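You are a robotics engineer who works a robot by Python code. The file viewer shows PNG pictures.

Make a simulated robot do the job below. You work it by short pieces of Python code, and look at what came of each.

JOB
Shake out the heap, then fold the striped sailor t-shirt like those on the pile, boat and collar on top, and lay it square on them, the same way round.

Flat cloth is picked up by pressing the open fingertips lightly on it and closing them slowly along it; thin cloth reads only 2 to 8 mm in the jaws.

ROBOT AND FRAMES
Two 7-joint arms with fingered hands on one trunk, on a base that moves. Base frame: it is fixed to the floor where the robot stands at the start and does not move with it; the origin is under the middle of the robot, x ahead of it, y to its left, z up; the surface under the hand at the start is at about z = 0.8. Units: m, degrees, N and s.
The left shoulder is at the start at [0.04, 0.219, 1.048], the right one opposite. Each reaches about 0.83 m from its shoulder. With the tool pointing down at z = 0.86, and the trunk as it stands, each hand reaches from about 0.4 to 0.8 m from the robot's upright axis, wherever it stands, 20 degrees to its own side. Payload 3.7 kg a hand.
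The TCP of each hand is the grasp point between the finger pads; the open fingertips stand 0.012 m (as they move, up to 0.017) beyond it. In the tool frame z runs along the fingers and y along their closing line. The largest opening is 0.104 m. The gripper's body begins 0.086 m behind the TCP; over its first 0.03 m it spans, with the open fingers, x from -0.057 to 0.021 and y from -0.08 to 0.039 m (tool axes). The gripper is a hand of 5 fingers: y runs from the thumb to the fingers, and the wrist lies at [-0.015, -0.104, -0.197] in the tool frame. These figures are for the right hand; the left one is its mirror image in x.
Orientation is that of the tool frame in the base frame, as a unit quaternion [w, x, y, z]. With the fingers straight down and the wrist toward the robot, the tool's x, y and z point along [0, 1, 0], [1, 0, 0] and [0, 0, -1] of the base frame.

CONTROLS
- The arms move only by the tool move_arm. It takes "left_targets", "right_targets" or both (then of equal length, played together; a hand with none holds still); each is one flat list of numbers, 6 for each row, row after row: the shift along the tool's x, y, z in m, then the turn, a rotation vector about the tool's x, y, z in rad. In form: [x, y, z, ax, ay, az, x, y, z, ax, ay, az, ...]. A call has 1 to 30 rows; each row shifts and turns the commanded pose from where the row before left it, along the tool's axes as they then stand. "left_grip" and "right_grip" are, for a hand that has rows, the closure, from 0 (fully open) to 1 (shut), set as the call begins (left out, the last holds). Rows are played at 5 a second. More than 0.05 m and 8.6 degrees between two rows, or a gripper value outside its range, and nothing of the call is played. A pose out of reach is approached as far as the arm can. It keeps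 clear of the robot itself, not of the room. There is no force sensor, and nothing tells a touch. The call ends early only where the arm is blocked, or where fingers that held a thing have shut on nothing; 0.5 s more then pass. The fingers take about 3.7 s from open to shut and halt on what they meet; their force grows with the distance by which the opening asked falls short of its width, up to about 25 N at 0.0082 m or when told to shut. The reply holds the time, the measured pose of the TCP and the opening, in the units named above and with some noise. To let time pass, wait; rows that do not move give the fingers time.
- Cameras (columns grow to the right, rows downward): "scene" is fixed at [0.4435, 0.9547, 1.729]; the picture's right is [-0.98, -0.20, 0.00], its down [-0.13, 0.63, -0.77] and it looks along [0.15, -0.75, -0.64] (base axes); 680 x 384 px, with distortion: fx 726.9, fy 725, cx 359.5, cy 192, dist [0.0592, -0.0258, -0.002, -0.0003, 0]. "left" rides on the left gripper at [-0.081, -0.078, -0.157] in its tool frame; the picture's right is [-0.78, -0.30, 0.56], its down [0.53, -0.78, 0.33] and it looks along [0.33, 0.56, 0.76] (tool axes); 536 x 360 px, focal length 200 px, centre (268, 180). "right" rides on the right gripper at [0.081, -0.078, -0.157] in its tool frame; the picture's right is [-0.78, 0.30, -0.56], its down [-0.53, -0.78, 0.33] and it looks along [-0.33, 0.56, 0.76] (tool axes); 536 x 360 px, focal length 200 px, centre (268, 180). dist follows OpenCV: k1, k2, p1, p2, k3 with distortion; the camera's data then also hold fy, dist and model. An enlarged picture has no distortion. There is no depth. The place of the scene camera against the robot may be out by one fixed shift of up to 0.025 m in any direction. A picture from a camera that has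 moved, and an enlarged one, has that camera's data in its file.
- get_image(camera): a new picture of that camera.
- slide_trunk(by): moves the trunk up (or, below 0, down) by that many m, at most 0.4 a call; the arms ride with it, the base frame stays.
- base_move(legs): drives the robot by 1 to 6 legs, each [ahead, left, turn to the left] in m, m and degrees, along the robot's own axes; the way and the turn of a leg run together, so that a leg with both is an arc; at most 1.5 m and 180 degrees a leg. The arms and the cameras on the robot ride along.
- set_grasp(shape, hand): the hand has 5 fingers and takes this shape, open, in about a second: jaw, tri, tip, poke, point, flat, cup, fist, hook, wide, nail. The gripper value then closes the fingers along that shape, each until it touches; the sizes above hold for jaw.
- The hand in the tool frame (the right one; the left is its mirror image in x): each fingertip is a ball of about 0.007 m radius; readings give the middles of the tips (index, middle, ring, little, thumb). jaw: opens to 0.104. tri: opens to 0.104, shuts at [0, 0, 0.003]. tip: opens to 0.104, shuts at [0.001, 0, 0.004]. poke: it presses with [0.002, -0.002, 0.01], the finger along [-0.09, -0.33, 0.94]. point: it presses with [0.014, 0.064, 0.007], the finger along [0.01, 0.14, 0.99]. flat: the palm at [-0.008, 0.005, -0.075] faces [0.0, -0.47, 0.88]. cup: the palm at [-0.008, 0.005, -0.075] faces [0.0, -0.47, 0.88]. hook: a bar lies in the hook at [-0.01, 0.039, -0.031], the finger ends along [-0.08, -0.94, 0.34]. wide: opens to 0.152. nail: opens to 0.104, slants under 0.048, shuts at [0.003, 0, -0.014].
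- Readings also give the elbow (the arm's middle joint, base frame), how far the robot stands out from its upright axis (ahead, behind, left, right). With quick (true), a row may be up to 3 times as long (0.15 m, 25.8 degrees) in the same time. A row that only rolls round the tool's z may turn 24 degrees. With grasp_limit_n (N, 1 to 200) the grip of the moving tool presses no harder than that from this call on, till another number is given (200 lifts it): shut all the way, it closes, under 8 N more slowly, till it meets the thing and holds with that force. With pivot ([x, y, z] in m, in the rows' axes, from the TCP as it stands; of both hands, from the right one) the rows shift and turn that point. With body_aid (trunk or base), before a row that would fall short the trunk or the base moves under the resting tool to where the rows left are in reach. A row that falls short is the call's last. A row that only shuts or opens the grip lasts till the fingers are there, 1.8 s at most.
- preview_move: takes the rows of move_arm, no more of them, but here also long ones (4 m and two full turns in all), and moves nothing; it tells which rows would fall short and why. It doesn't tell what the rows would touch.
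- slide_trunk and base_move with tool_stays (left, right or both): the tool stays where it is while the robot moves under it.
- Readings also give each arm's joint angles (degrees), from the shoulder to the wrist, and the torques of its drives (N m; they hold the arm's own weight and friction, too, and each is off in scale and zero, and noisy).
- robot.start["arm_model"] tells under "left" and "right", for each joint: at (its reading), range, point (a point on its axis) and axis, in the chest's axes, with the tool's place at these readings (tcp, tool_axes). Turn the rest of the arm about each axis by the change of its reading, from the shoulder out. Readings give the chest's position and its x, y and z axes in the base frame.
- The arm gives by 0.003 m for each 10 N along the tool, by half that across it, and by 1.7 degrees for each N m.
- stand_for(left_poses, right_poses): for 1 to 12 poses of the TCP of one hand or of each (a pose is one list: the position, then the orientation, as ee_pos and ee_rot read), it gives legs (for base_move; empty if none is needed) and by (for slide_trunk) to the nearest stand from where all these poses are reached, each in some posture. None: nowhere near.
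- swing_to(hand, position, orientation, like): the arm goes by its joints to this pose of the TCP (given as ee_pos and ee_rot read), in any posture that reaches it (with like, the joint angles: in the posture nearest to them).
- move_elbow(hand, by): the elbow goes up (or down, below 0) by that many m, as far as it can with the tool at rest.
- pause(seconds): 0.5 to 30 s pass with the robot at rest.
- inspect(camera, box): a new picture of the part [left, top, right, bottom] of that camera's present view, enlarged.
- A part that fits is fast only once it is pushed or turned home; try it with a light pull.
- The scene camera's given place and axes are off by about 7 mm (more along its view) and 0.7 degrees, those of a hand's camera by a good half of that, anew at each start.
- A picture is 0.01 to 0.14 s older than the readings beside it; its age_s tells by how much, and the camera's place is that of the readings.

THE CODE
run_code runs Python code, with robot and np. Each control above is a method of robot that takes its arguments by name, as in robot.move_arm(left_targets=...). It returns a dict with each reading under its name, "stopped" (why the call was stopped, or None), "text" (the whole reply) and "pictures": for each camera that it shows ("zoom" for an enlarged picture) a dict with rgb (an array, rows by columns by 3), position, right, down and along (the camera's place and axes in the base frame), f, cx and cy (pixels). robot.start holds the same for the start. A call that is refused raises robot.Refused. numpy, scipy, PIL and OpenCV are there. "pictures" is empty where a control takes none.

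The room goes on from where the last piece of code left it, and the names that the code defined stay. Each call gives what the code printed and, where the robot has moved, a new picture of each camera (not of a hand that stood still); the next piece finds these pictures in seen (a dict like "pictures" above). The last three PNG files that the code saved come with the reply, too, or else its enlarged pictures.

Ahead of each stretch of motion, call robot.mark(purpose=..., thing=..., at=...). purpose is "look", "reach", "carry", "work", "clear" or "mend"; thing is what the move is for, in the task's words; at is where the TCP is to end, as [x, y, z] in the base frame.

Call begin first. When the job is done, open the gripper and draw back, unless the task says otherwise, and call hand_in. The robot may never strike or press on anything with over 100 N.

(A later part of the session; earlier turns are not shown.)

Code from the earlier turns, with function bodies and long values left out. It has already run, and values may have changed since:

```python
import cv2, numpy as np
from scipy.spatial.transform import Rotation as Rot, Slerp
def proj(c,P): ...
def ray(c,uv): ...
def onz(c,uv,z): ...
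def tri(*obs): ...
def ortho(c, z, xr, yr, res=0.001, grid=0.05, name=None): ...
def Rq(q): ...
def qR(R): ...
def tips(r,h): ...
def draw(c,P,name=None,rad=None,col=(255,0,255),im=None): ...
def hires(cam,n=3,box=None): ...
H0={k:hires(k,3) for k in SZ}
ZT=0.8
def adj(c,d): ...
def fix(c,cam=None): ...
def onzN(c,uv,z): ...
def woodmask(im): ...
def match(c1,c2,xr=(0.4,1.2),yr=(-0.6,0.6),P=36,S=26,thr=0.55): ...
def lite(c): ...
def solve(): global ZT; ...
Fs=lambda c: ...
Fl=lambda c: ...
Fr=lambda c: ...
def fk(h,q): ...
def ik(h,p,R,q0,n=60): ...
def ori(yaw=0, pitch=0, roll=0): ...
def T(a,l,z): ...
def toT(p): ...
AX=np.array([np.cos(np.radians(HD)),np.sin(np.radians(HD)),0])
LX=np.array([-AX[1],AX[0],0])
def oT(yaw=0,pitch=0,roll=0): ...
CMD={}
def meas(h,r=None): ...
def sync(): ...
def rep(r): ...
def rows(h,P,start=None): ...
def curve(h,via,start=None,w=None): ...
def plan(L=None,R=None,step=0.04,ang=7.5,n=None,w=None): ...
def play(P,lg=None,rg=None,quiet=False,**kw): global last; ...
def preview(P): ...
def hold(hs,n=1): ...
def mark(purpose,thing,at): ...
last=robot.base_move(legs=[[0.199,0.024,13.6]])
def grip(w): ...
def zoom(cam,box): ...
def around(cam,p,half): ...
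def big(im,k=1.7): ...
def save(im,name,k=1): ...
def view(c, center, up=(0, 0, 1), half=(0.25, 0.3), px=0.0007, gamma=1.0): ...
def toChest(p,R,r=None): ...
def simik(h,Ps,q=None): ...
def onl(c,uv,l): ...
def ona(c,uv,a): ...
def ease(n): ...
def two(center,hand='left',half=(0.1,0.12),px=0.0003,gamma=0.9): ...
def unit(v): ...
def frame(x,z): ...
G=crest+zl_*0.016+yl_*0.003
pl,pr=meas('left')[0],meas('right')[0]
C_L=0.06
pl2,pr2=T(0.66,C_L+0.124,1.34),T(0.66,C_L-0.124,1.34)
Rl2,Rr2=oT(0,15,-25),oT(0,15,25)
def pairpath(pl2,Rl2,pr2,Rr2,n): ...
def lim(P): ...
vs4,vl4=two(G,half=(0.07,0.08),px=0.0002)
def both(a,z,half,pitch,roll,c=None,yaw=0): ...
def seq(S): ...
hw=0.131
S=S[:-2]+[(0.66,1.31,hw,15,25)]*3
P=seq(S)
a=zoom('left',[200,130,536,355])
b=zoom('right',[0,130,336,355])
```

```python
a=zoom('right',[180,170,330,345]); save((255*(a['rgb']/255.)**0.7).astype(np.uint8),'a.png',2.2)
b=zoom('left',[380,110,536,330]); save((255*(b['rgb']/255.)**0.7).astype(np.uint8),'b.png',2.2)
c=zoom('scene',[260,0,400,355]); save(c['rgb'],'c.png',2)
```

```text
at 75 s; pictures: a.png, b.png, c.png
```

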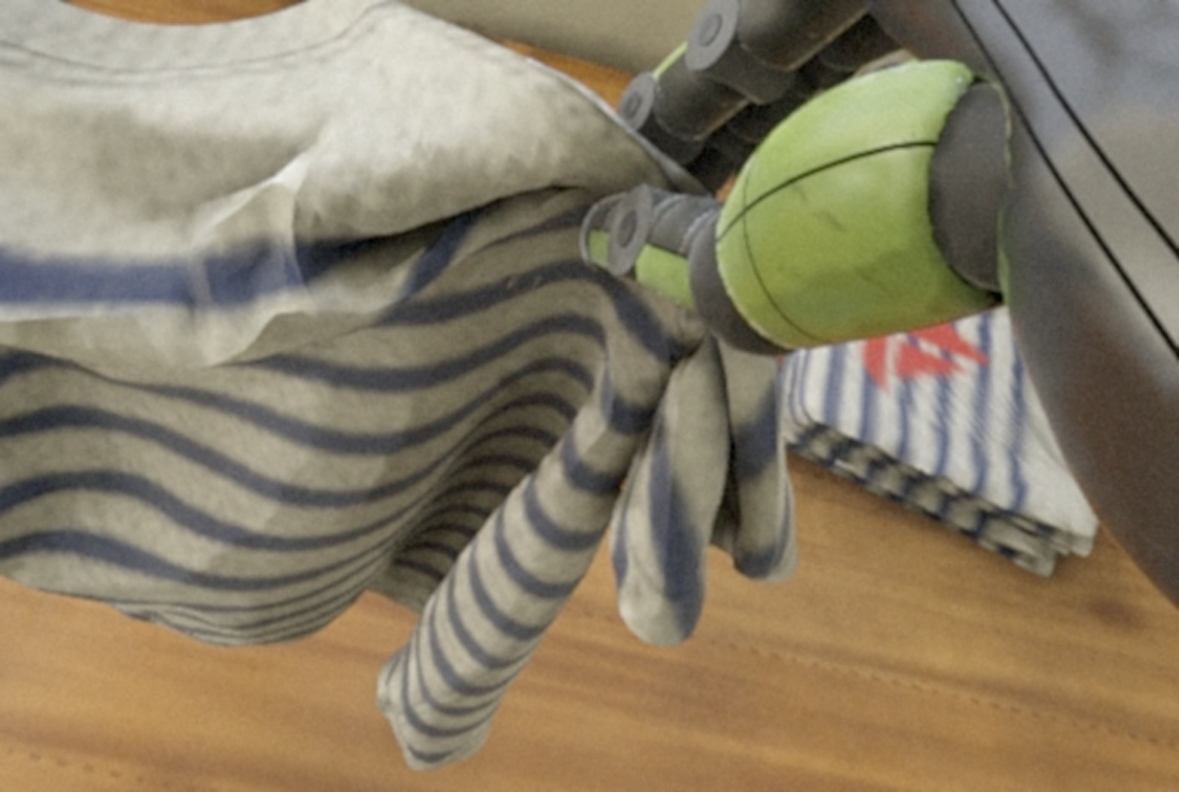

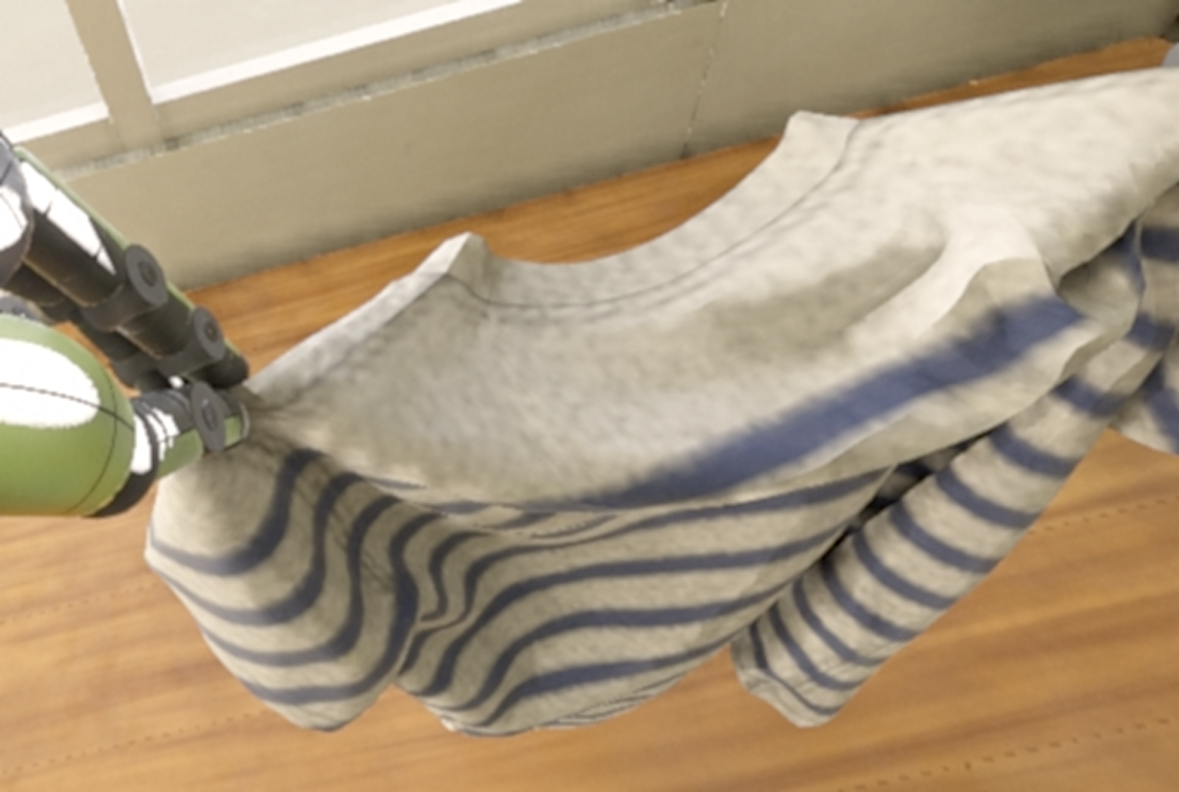

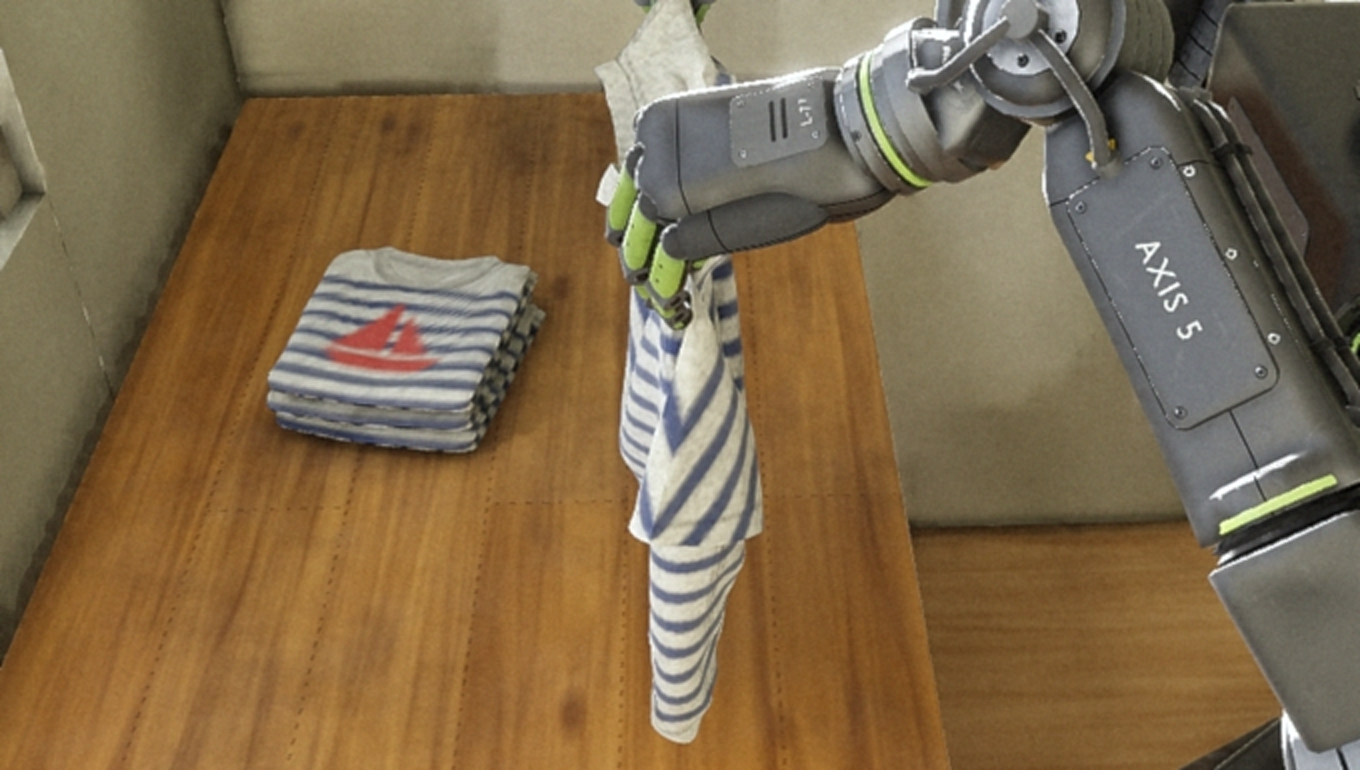

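```python
print('hem L',toT(onl(c,(678/2,742/2),0.2)), 'hem R',toT(tri((a,(425/2.2,768/2.2)),(b,(815/2.2,726/2.2)))[0]))
f0=fix(H0['scene']); k=1/0.75
for uv in[(875*k,93*k),(925*k,375*k),(1002*k,838*k)]: print(toT(onz(f0,uv,ZT)))
# robot front at table height, from the left camera's earlier picture
print(robot.preview_move.__doc__)
```

```text
hem L [0.6665 0.2    0.9603] hem R [ 0.6081 -0.0629  0.9347]
[ 0.4728 -0.9303  0.8029]
[ 0.4721 -0.3684  0.8029]
[0.4749 0.1551 0.8029]
None
at 75 s; pictures: none, as the robot has not moved
```

```python
hl=fix(hires('left',2,[240,215,480,345])); hr=fix(hires('right',2,[50,215,310,355]))
vl=view(hl,T(0.66,0.06,0.95),up=AX,half=(0.25,0.14),px=0.0005,gamma=0.7); vr=view(hr,T(0.66,0.06,0.95),up=AX,half=(0.25,0.14),px=0.0005,gamma=0.7)
o,d=ray(c,(678/2,742/2)); line=[o+d*t for t in np.arange(0.9,1.2,0.02)]; print(toT(np.array(line))[::3])
save(np.vstack([draw(vl,line),draw(vr,line)]),'a.png')
```

```text
[[0.6653 0.2518 1.0242]
 [0.6662 0.214  0.9776]
 [0.6671 0.1762 0.931 ]
 [0.668  0.1384 0.8844]
 [0.6689 0.1006 0.8378]]
at 77 s; pictures: a.png
```

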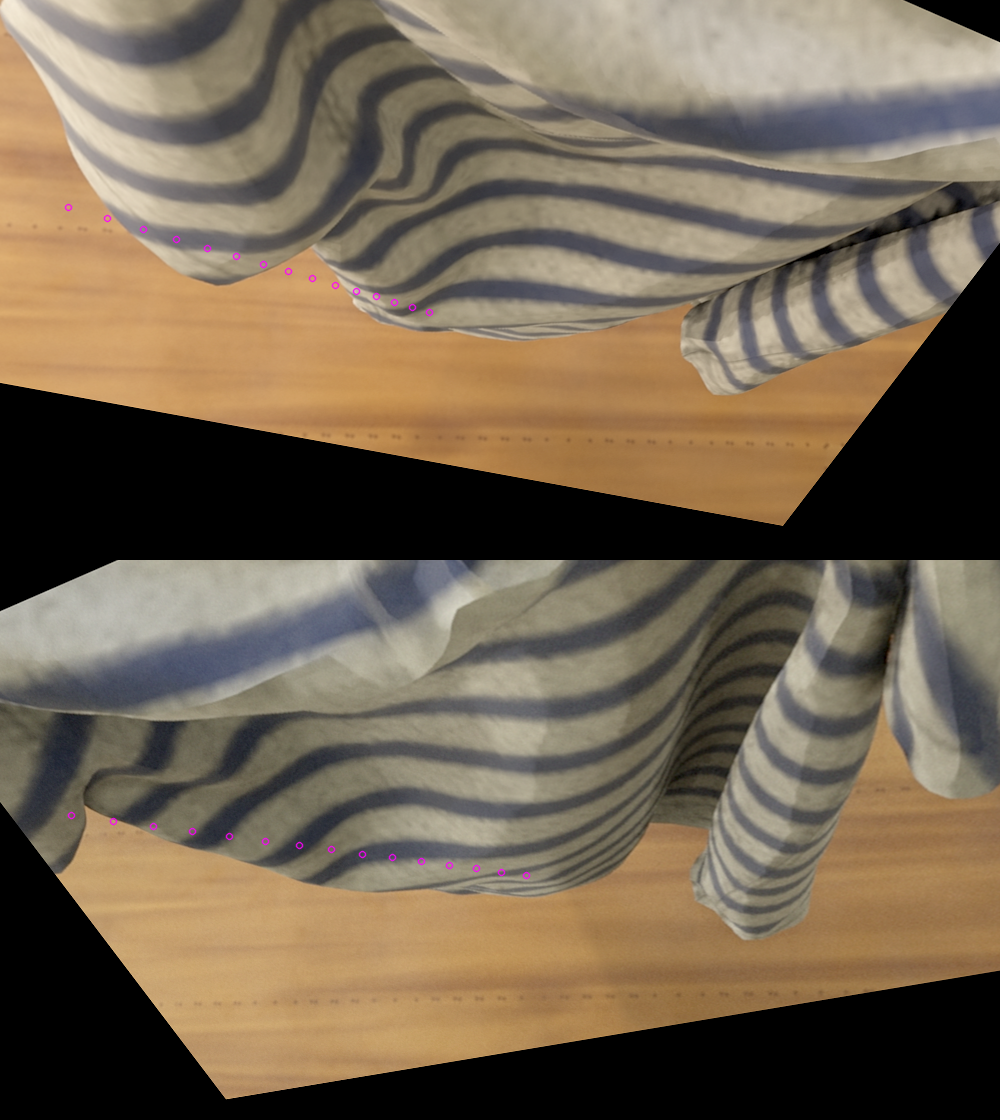

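```python
P=pairpath(T(0.66,C_L+0.129,1.33),oT(0,15,-15),T(0.66,C_L-0.129,1.27),oT(0,12,25),5); lim(P)
mark('work','level the hanging striped sailor t-shirt',P['left'][-1][0])
play(P)
hl=fix(hires('left',2,[220,130,536,360])); hr=fix(hires('right',2,[0,110,330,360]))
vl=view(hl,T(0.66,0.06,1.05),up=AX,half=(0.36,0.2),px=0.0007,gamma=0.7); vr=view(hr,T(0.66,0.06,1.05),up=AX,half=(0.36,0.2),px=0.0007,gamma=0.7)
save(np.vstack([vl['rgb'],vr['rgb']]),'a.png')
```

```text
left 5 0.005 2.4
right 5 0.01 0.7
t 78.6 stopped None base [0.1939, 0.0466, 13.8] chest [0.1986, 0.0476, 1.2014]
  left T [0.6584 0.1881 1.3304] err [-0.0016 -0.0009  0.0004] ang 0.3 w 0.0 q [121.4, 54.0, -69.4, 109.2, 84.4, -89.6, 64.4] elb [0.41 0.46 1.31]
  right T [ 0.6585 -0.07    1.2704] err [-0.0015 -0.001   0.0004] ang 0.4 w 0.0 q [101.1, 38.1, -56.2, 116.9, -109.4, 93.1, -94.1] elb [ 0.49 -0.4   1.26]
at 79 s; pictures: scene, right, left, a.png
```

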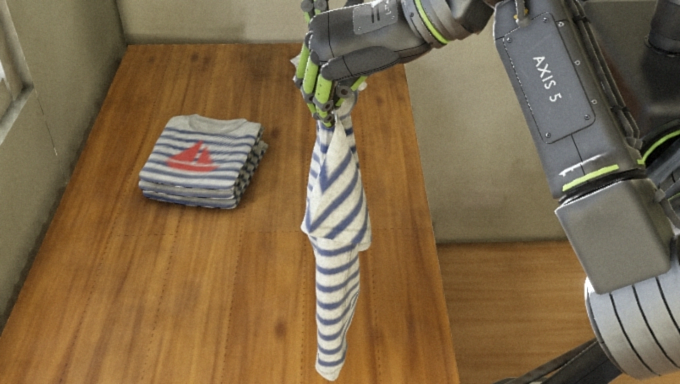

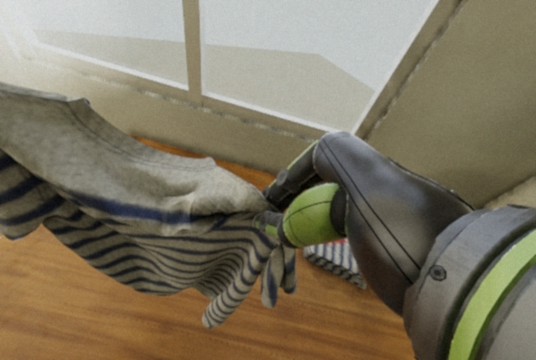

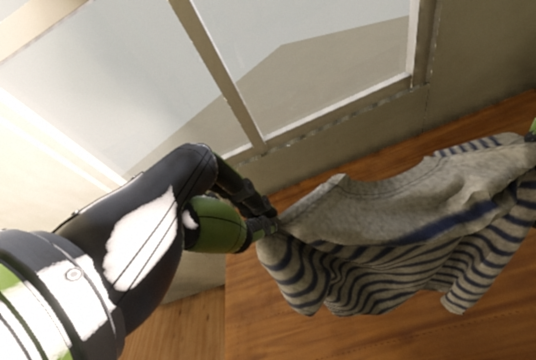

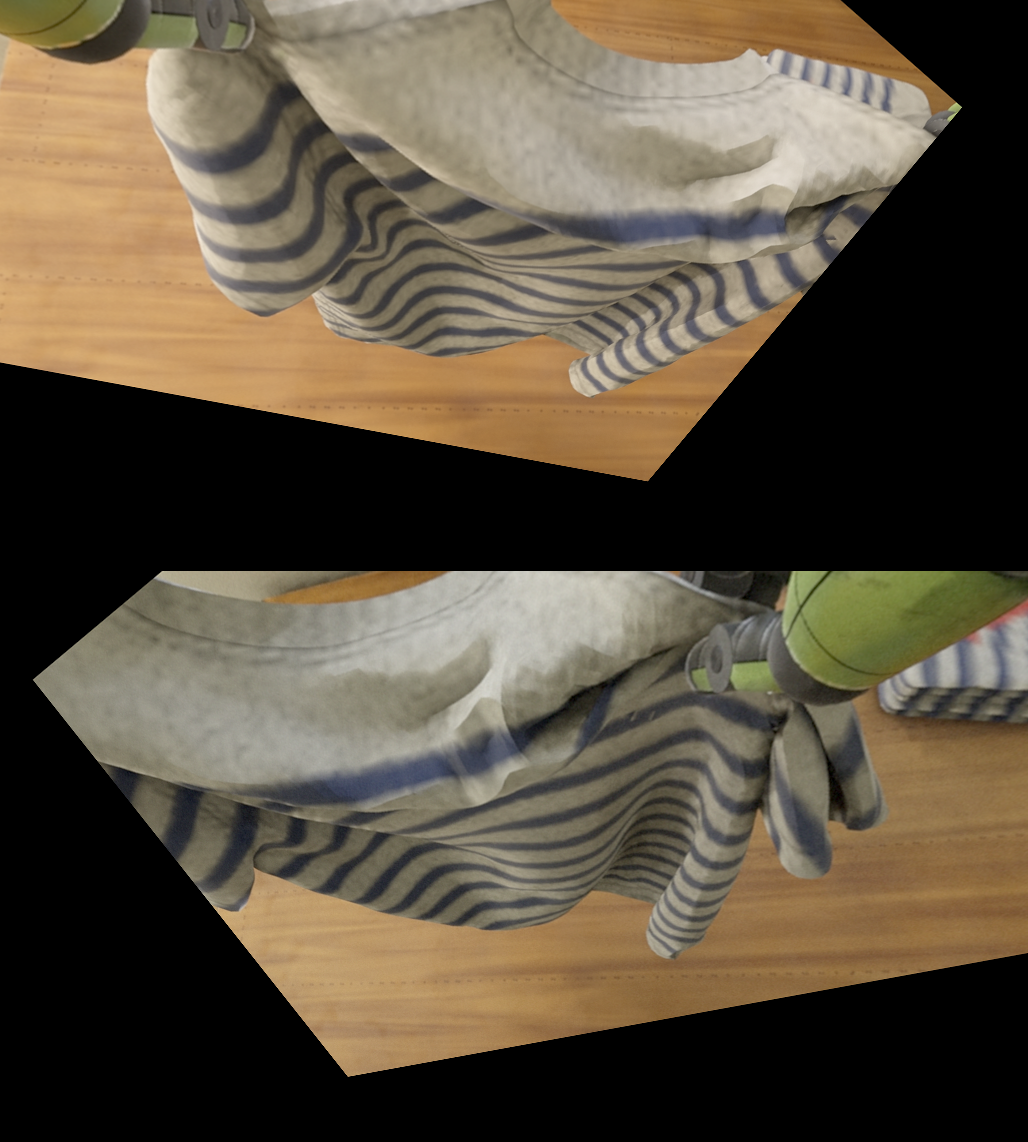

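```python
L=[(T(0.65,0.14,1.35),oT(-35,15,-20)),(T(0.64,0.10,1.36),oT(-75,15,-20))]
Rr=[(T(0.665,-0.15,1.25),oT(12,6,48)),(T(0.68,-0.13,1.14),oT(30,0,80))]
P=plan(L=L,R=Rr,w=[1,1]); preview(P)
mark('mend','bunched shoulder of the striped sailor t-shirt',Rr[-1][0])
play(hold(['right'],1),rg=grip(0.05),quiet=True)
play(P)
hr=fix(hires('right',2,[0,40,320,330])); vr5=view(hr,T(0.62,0.04,1.15),half=(0.15,0.2),px=0.0004,gamma=0.7); save(vr5['rgb'],'a.png')
l5=zoom('left',[200,170,400,360]); save(l5['rgb'],'b.png',1.8)
s5=zoom('scene',[250,0,450,330]); save(s5['rgb'],'c.png',2)
```

```text
13 rows; every row is in reach
left fingertips at the last pose, as now bent (base frame): [[0.593, 0.24, 1.36], [0.605, 0.25, 1.354], [0.619, 0.259, 1.35], [0.635, 0.269, 1.357], [0.592, 0.251, 1.355]]
right fingertips at the last pose, as now bent (base frame): [[0.689, 0.04, 1.146], [0.691, 0.038, 1.13], [0.693, 0.03, 1.114], [0.704, 0.02, 1.101], [0.68, 0.029, 1.14]]
t 83.9 stopped None base [0.1939, 0.0466, 13.8] chest [0.199, 0.0472, 1.2013]
  left T [0.6385 0.0996 1.3602] err [-0.0015 -0.0004  0.0002] ang 0.2 w 0.0 q [107.5, 33.8, -54.6, 69.7, 127.8, -93.4, -6.0] elb [0.5  0.38 1.29]
  right T [ 0.6793 -0.1303  1.1407] err [-0.0007 -0.0003  0.0007] ang 0.1 w 0.0496 q [48.6, 45.7, -32.3, 88.4, -50.1, 66.3, -158.4] elb [ 0.42 -0.44  1.06]
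at 85 s; pictures: scene, right, left, a.png, b.png, c.png
```

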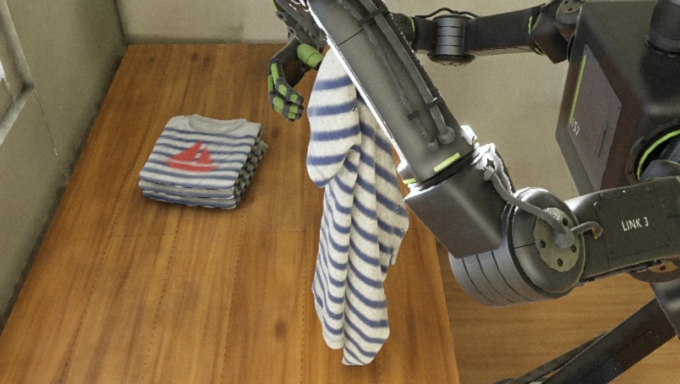

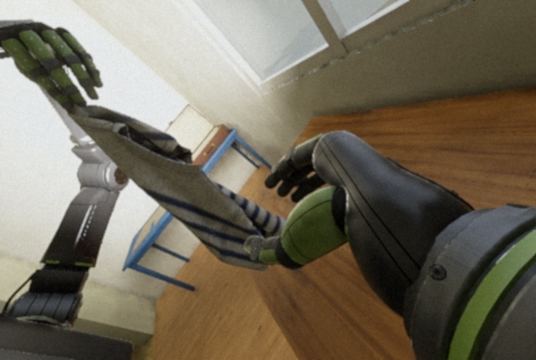

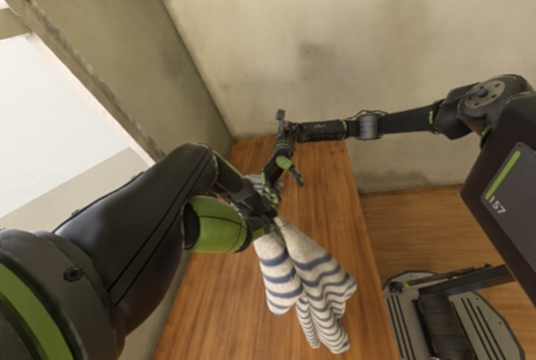

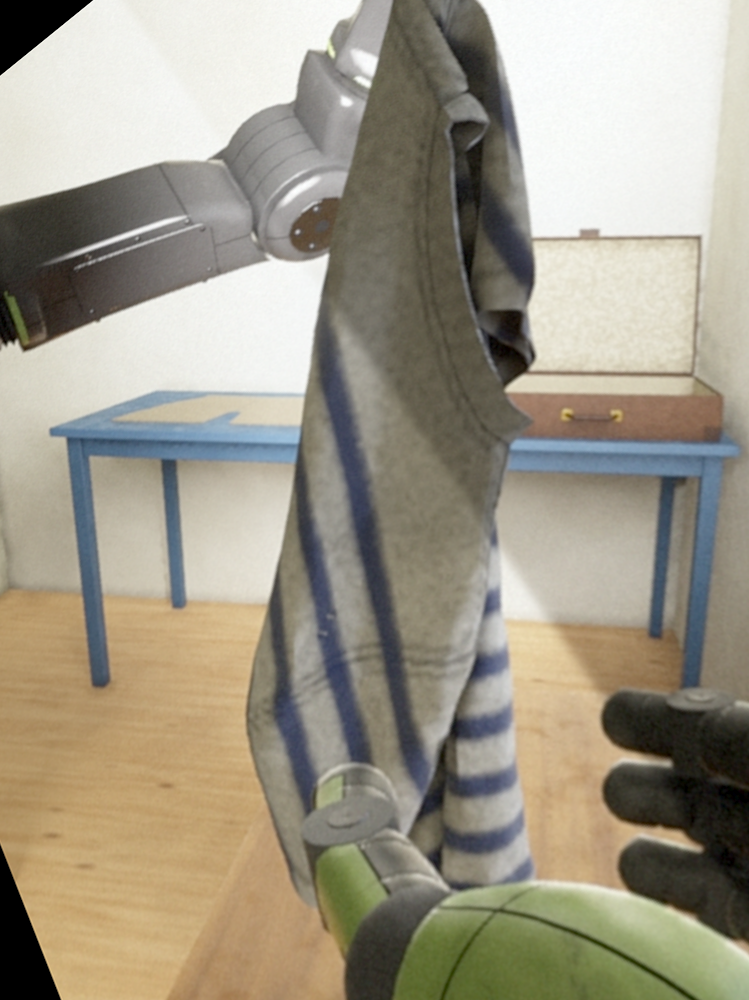

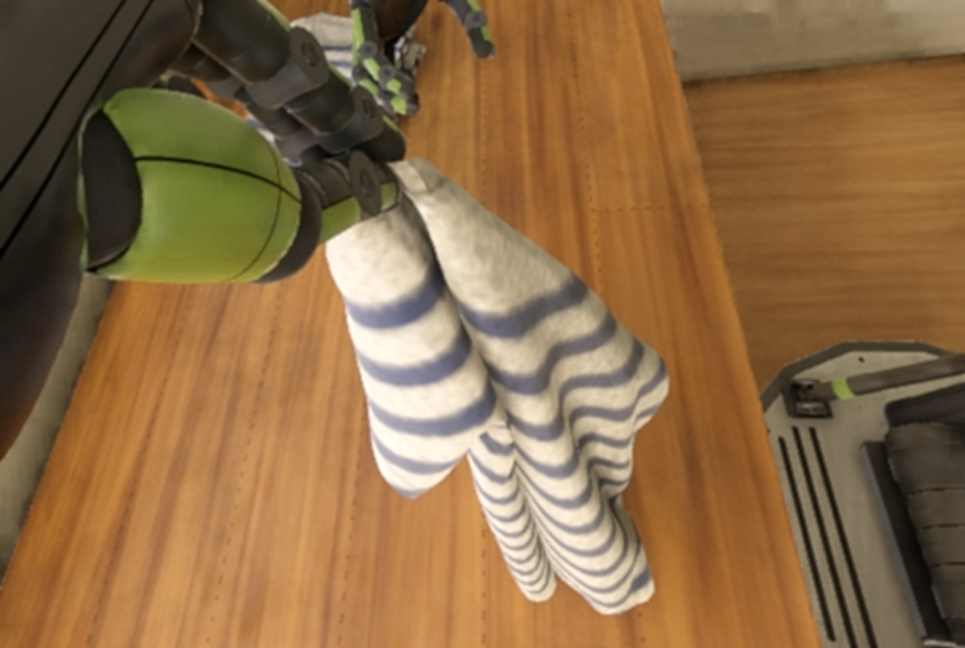

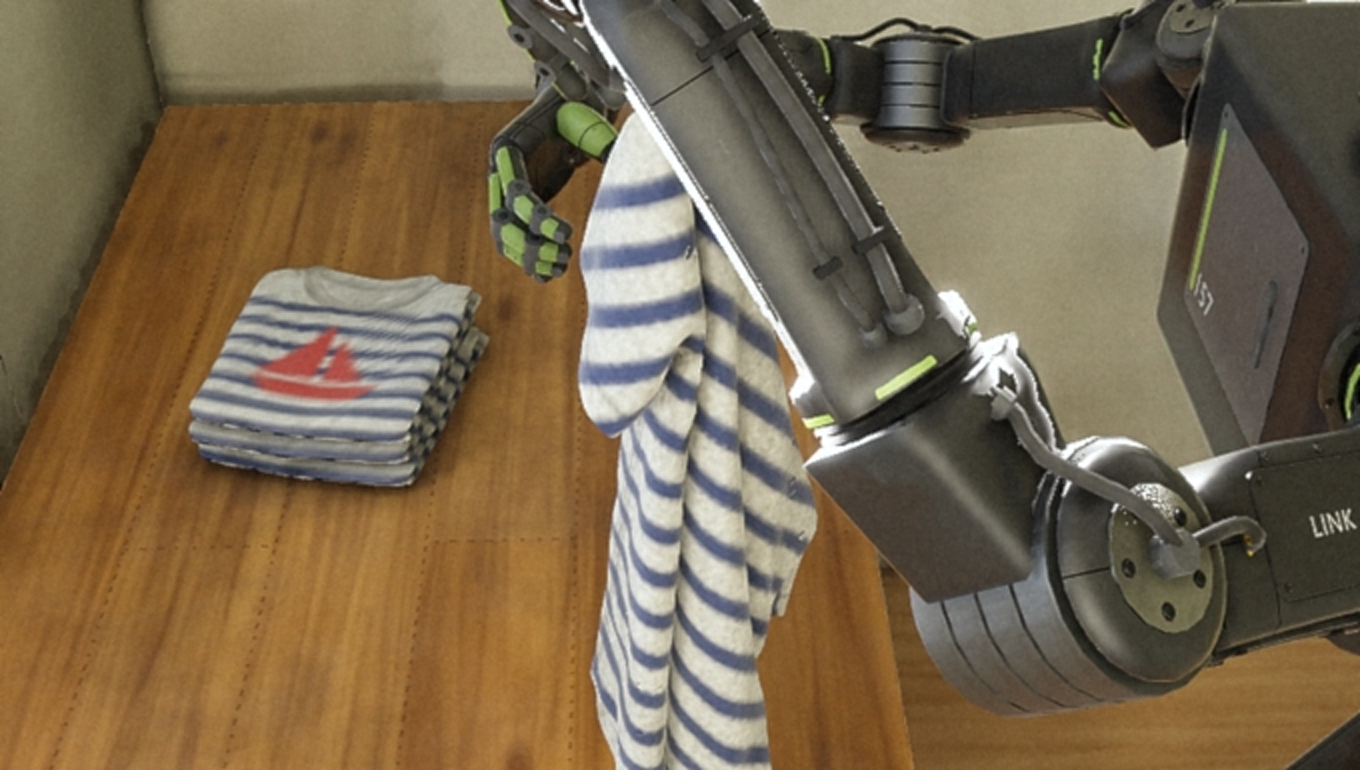

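```python
print(toT(vr5['position']))
for l in (0.0,0.03,0.06): 
    g=onl(vr5,(470,660),l); print(toT(g),np.linalg.norm(g-meas('left')[0]),toT(onl(vr5,(530,420),l)))
g=onl(vr5,(470,660),0.035)
Rg=oT(48,0,85); zg=Rg.apply([0,0,1])
P=plan(R=[(g-zg*0.065+[0,0,0.0],Rg)],step=0.03); preview(P)
play(P,rg=grip(0.05))
hr=fix(hires('right',2,[40,80,320,320])); vr6=view(hr,T(0.62,0.04,1.15),half=(0.12,0.16),px=0.00035,gamma=0.7); save(vr6['rgb'],'a.png')
```

```text
[ 0.6789 -0.2889  1.2442]
[ 0.6624 -0.      1.1029] 0.2769508630314961 [0.6796 0.     1.1916]
[0.6606 0.03   1.0882] 0.28161979524947767 [0.6796 0.03   1.1862]
[0.6589 0.06   1.0736] 0.29009326329185126 [0.6797 0.06   1.1807]
6 rows; every row is in reach
right fingertips at the last pose, as now bent (base frame): [[0.701, 0.188, 1.098], [0.702, 0.188, 1.081], [0.707, 0.185, 1.065], [0.72, 0.182, 1.05], [0.671, 0.131, 1.092]]
t 87.6 stopped None base [0.1939, 0.0466, 13.8] chest [0.1993, 0.0475, 1.201]
  left T [0.638  0.1003 1.3607] err [-0.002   0.0003  0.0007] ang 0.2 w 0.0 q [107.6, 33.9, -54.5, 69.8, 127.8, -93.5, -5.9] elb [0.5  0.38 1.29]
  right T [ 0.7073 -0.0081  1.092 ] err [-0.0011  0.0003  0.0006] ang 0.2 w 0.0496 q [58.0, 19.0, -41.3, 59.0, -51.5, 80.1, -171.0] elb [ 0.51 -0.31  1.05]
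at 88 s; pictures: scene, right, a.png
```

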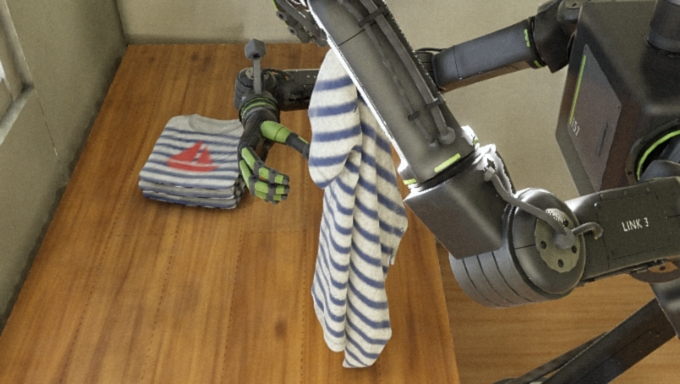

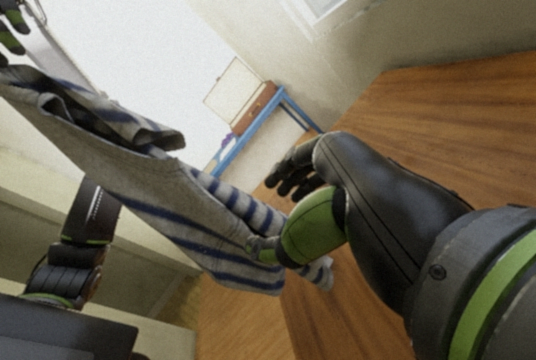

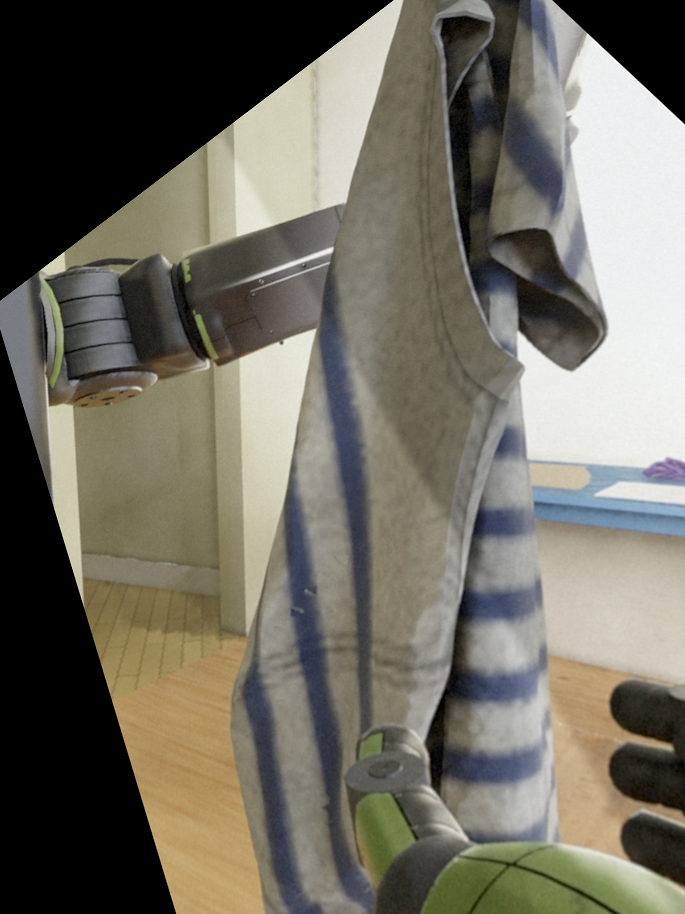

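```python
Q={}
for nm,a,b in [('collar',(531,421),(521,369)),('neck pt',(510,441),(503,400)),('shoulder',(470,661),(438,669)),('seam s1',(391,655),(364,652)),('seam s2',(338,667),(316,646)),('seam s3',(285,695),(254,670)),('mark',(328,616),(311,594))]:
    p,e=tri((vr5,a),(vr6,b)); Q[nm]=p; print(nm,toT(p),e)
print(np.linalg.norm(Q['shoulder']-meas('left')[0]))
```

```text
collar [0.6798 0.0512 1.1814] [0.0006, 0.0006]
neck pt [0.6719 0.0574 1.1716] [0.0009, 0.0009]
shoulder [0.6603 0.0369 1.0839] [0.0004, 0.0004]
seam s1 [0.6262 0.0452 1.0792] [0.0009, 0.0009]
seam s2 [0.6029 0.0462 1.0734] [0.0012, 0.0012]
seam s3 [0.5822 0.0338 1.0637] [0.0005, 0.0005]
mark [0.5975 0.051  1.0933] [0.0002, 0.0002]
0.284831575091047
at 88 s; pictures: none, as the robot has not moved
```

```python
e=unit(Q['neck pt']-Q['shoulder']); crest=T(0.662,0.037,1.084)+e*0.008
Rg=oT(57,0,84); zg=Rg.apply([0,0,1]); yg=Rg.apply([0,1,0])
G=crest-AX*0.016+LX*0.004+yg*0.003
print(toT(G),toT(zg),toT(yg))
P=plan(R=[(G-zg*0.045,Rg),(G,Rg)],step=0.022); preview(P)
mark('mend','shoulder of the striped sailor t-shirt',G)
play(P,rg=grip(0.04))
hr=fix(hires('right',2,[150,120,340,300])); vr7=view(hr,G,half=(0.07,0.08),px=0.0002,gamma=0.7); save(vr7['rgb'],'a.png')
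```

```text
[0.6487 0.0453 1.0917] [-0.8341  0.5417 -0.1045] [0.5446 0.8387 0.    ]
6 rows; every row is in reach
right fingertips at the last pose, as now bent (base frame): [[0.625, 0.228, 1.098], [0.627, 0.228, 1.081], [0.632, 0.226, 1.065], [0.646, 0.224, 1.051], [0.605, 0.166, 1.092]]
t 89.4 stopped None base [0.1939, 0.0466, 13.8] chest [0.1993, 0.0477, 1.201]
  left T [0.6384 0.1006 1.3606] err [-0.0016  0.0006  0.0006] ang 0.3 w 0.0 q [107.6, 33.9, -54.5, 69.8, 127.8, -93.5, -6.0] elb [0.5  0.38 1.29]
  right T [0.6477 0.0459 1.0923] err [-0.001   0.0006  0.0006] ang 0.3 w 0.0403 q [55.7, 15.6, -44.3, 68.5, -53.0, 78.6, -167.6] elb [ 0.51 -0.29  1.04]
at 89 s; pictures: scene, right, a.png
```

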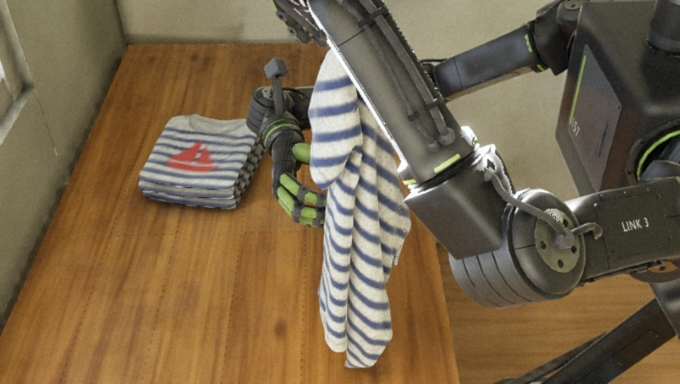

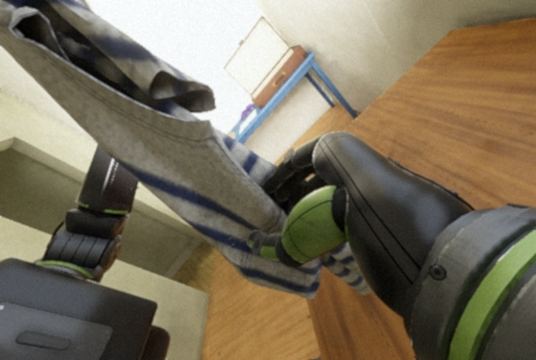

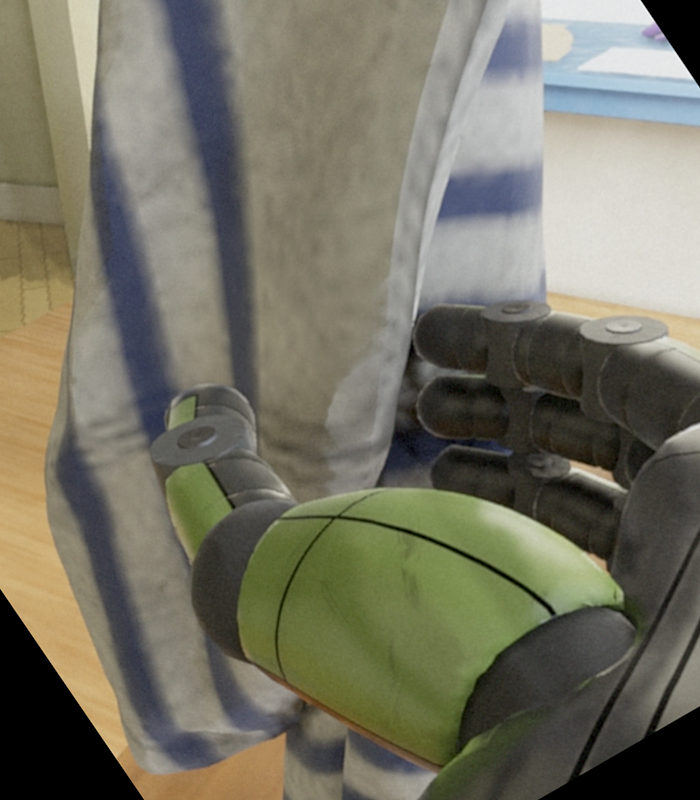

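```python
hr=fix(hires('right',2,[110,80,340,310])); vr7=view(hr,G+[0,0,0.03],half=(0.08,0.1),px=0.0002,gamma=0.7)
pm,Rm=meas('right')
im=draw(vr7,list(Q.values())); im=draw(vr7,[pm],None,0.003,(0,255,255),im); save(im,'a.png')
print(proj(vr7,list(Q.values())))
s6=zoom('scene',[250,130,400,260]); save(s6['rgb'],'b.png',1.6)
```

```text
[[583.8403 184.9516]
 [546.1394 241.4284]
 [431.5679 697.1373]
 [312.6484 656.2538]
 [235.1203 651.1902]
 [139.2315 688.2255]
 [223.6492 565.4563]]
at 92 s; pictures: a.png, b.png
```

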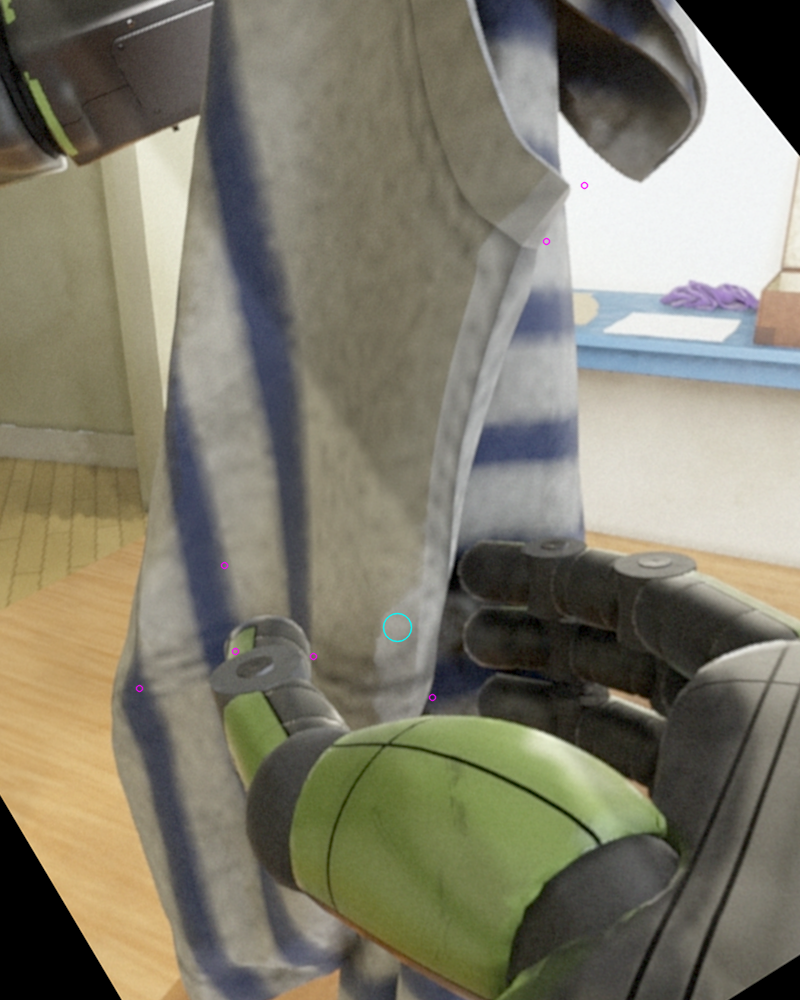

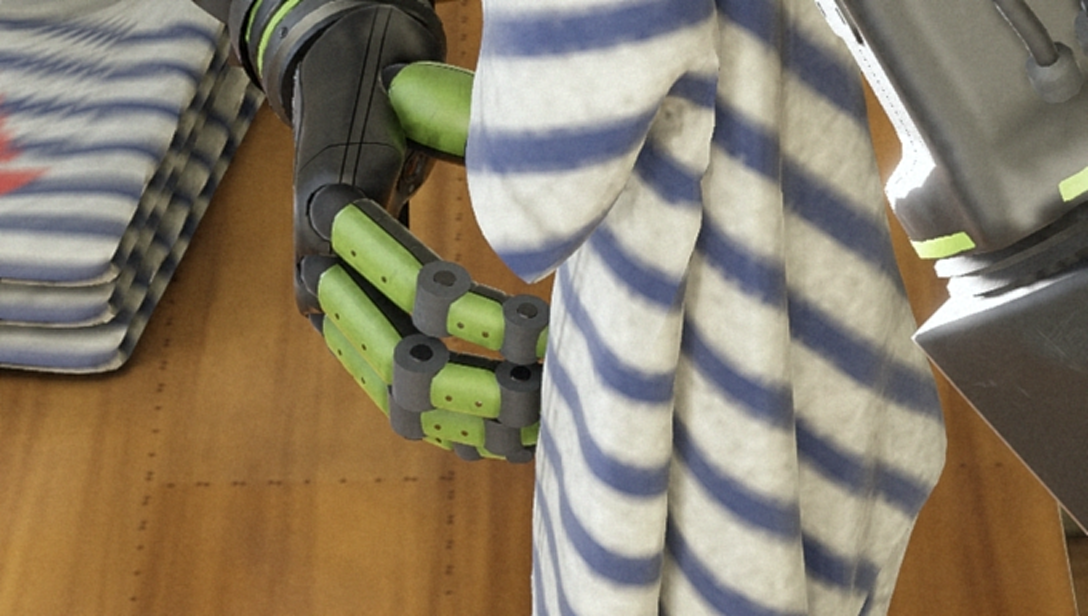

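```python
play(hold(['right'],1),rg=1.0); print(last['right_fingertips'])
hr=fix(hires('right',2,[150,120,340,300])); vr7=view(hr,G,half=(0.07,0.08),px=0.0002,gamma=0.7); save(vr7['rgb'],'a.png')
print(np.linalg.norm(meas('left')[0]-meas('right')[0]))
P=pairpath(T(0.66,C_L+0.135,1.30),oT(0,12,-20),T(0.66,C_L-0.135,1.30),oT(0,12,20),14); lim(P); preview(P)
```

```text
t 94.1 stopped None base [0.1939, 0.0466, 13.8] chest [0.1992, 0.0477, 1.201]
  left T [0.6381 0.1006 1.3606] err [-0.0019  0.0006  0.0006] ang 0.3 w 0.0 q [107.6, 33.9, -54.5, 69.8, 127.8, -93.5, -6.0] elb [0.5  0.38 1.29]
  right T [0.6477 0.0457 1.0925] err [-0.001   0.0004  0.0008] ang 0.3 w 0.0 q [55.7, 15.6, -44.3, 68.4, -53.0, 78.7, -167.6] elb [ 0.51 -0.29  1.04]
[[0.007, 0.003, 0.0034], [-0.0113, 0.0, 0.0033], [-0.0272, -0.001, 0.0], [-0.0432, 0.0018, -0.0121], [0.0007, -0.0091, 0.0047]]
0.2738277925996556
left 14 0.014 6.5
right 14 0.023 7.9
14 rows; every row is in reach
left fingertips at the last pose, as now bent (base frame): [[0.599, 0.338, 1.299], [0.594, 0.352, 1.294], [0.588, 0.368, 1.29], [0.583, 0.387, 1.297], [0.59, 0.342, 1.297]]
right fingertips at the last pose, as now bent (base frame): [[0.66, 0.09, 1.3], [0.661, 0.077, 1.293], [0.663, 0.057, 1.291], [0.668, 0.039, 1.297], [0.651, 0.083, 1.295]]
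at 95 s; pictures: scene, right, a.png
```

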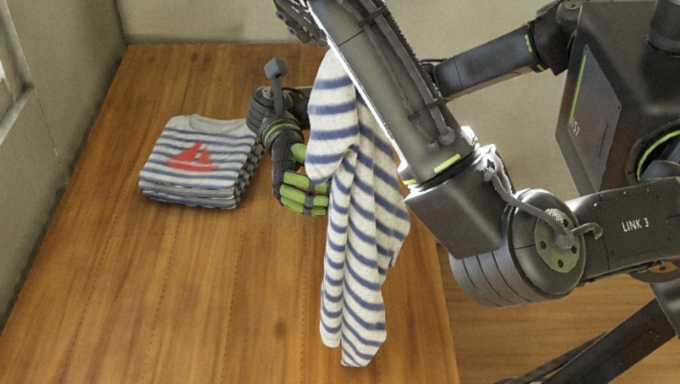

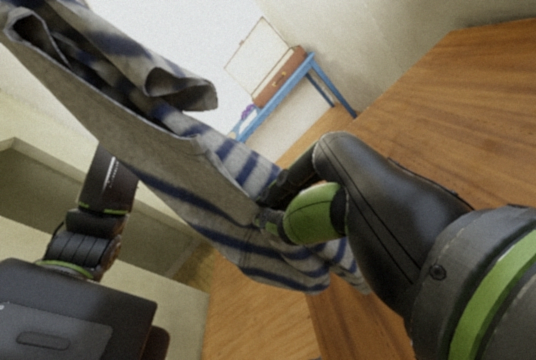

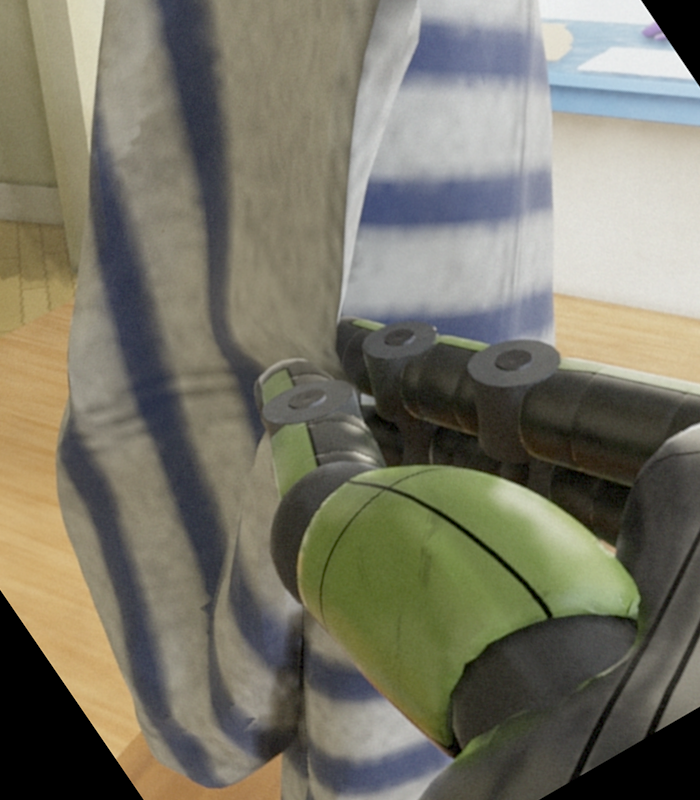

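```python
mark('work','spread the striped sailor t-shirt by its shoulders',P['right'][-1][0])
play(P)
def down2(center=None,name='a.png'):
    center=T(0.66,0.06,1.05) if center is None else center
    hl=fix(hires('left',2,[220,130,536,360])); hr=fix(hires('right',2,[0,110,330,360]))
    vl=view(hl,center,up=AX,half=(0.36,0.2),px=0.0007,gamma=0.7); vr=view(hr,center,up=AX,half=(0.36,0.2),px=0.0007,gamma=0.7)
    save(np.vstack([vl['rgb'],vr['rgb']]),name); return vl,vr
vl,vr=down2()
```

```text
t 98.6 stopped None base [0.1939, 0.0466, 13.8] chest [0.1985, 0.0478, 1.2003]
  left T [0.659  0.1951 1.3002] err [-0.001   0.0001  0.0002] ang 0.2 w 0.0 q [115.5, 58.8, -67.5, 111.9, 86.3, -85.3, 65.6] elb [0.4  0.48 1.28]
  right T [ 0.6593 -0.074   1.3009] err [-0.0007  0.001   0.0009] ang 0.1 w 0.0 q [108.1, 35.2, -58.2, 110.4, -106.0, 96.9, -99.4] elb [ 0.49 -0.39  1.29]
at 99 s; pictures: scene, right, left, a.png
```

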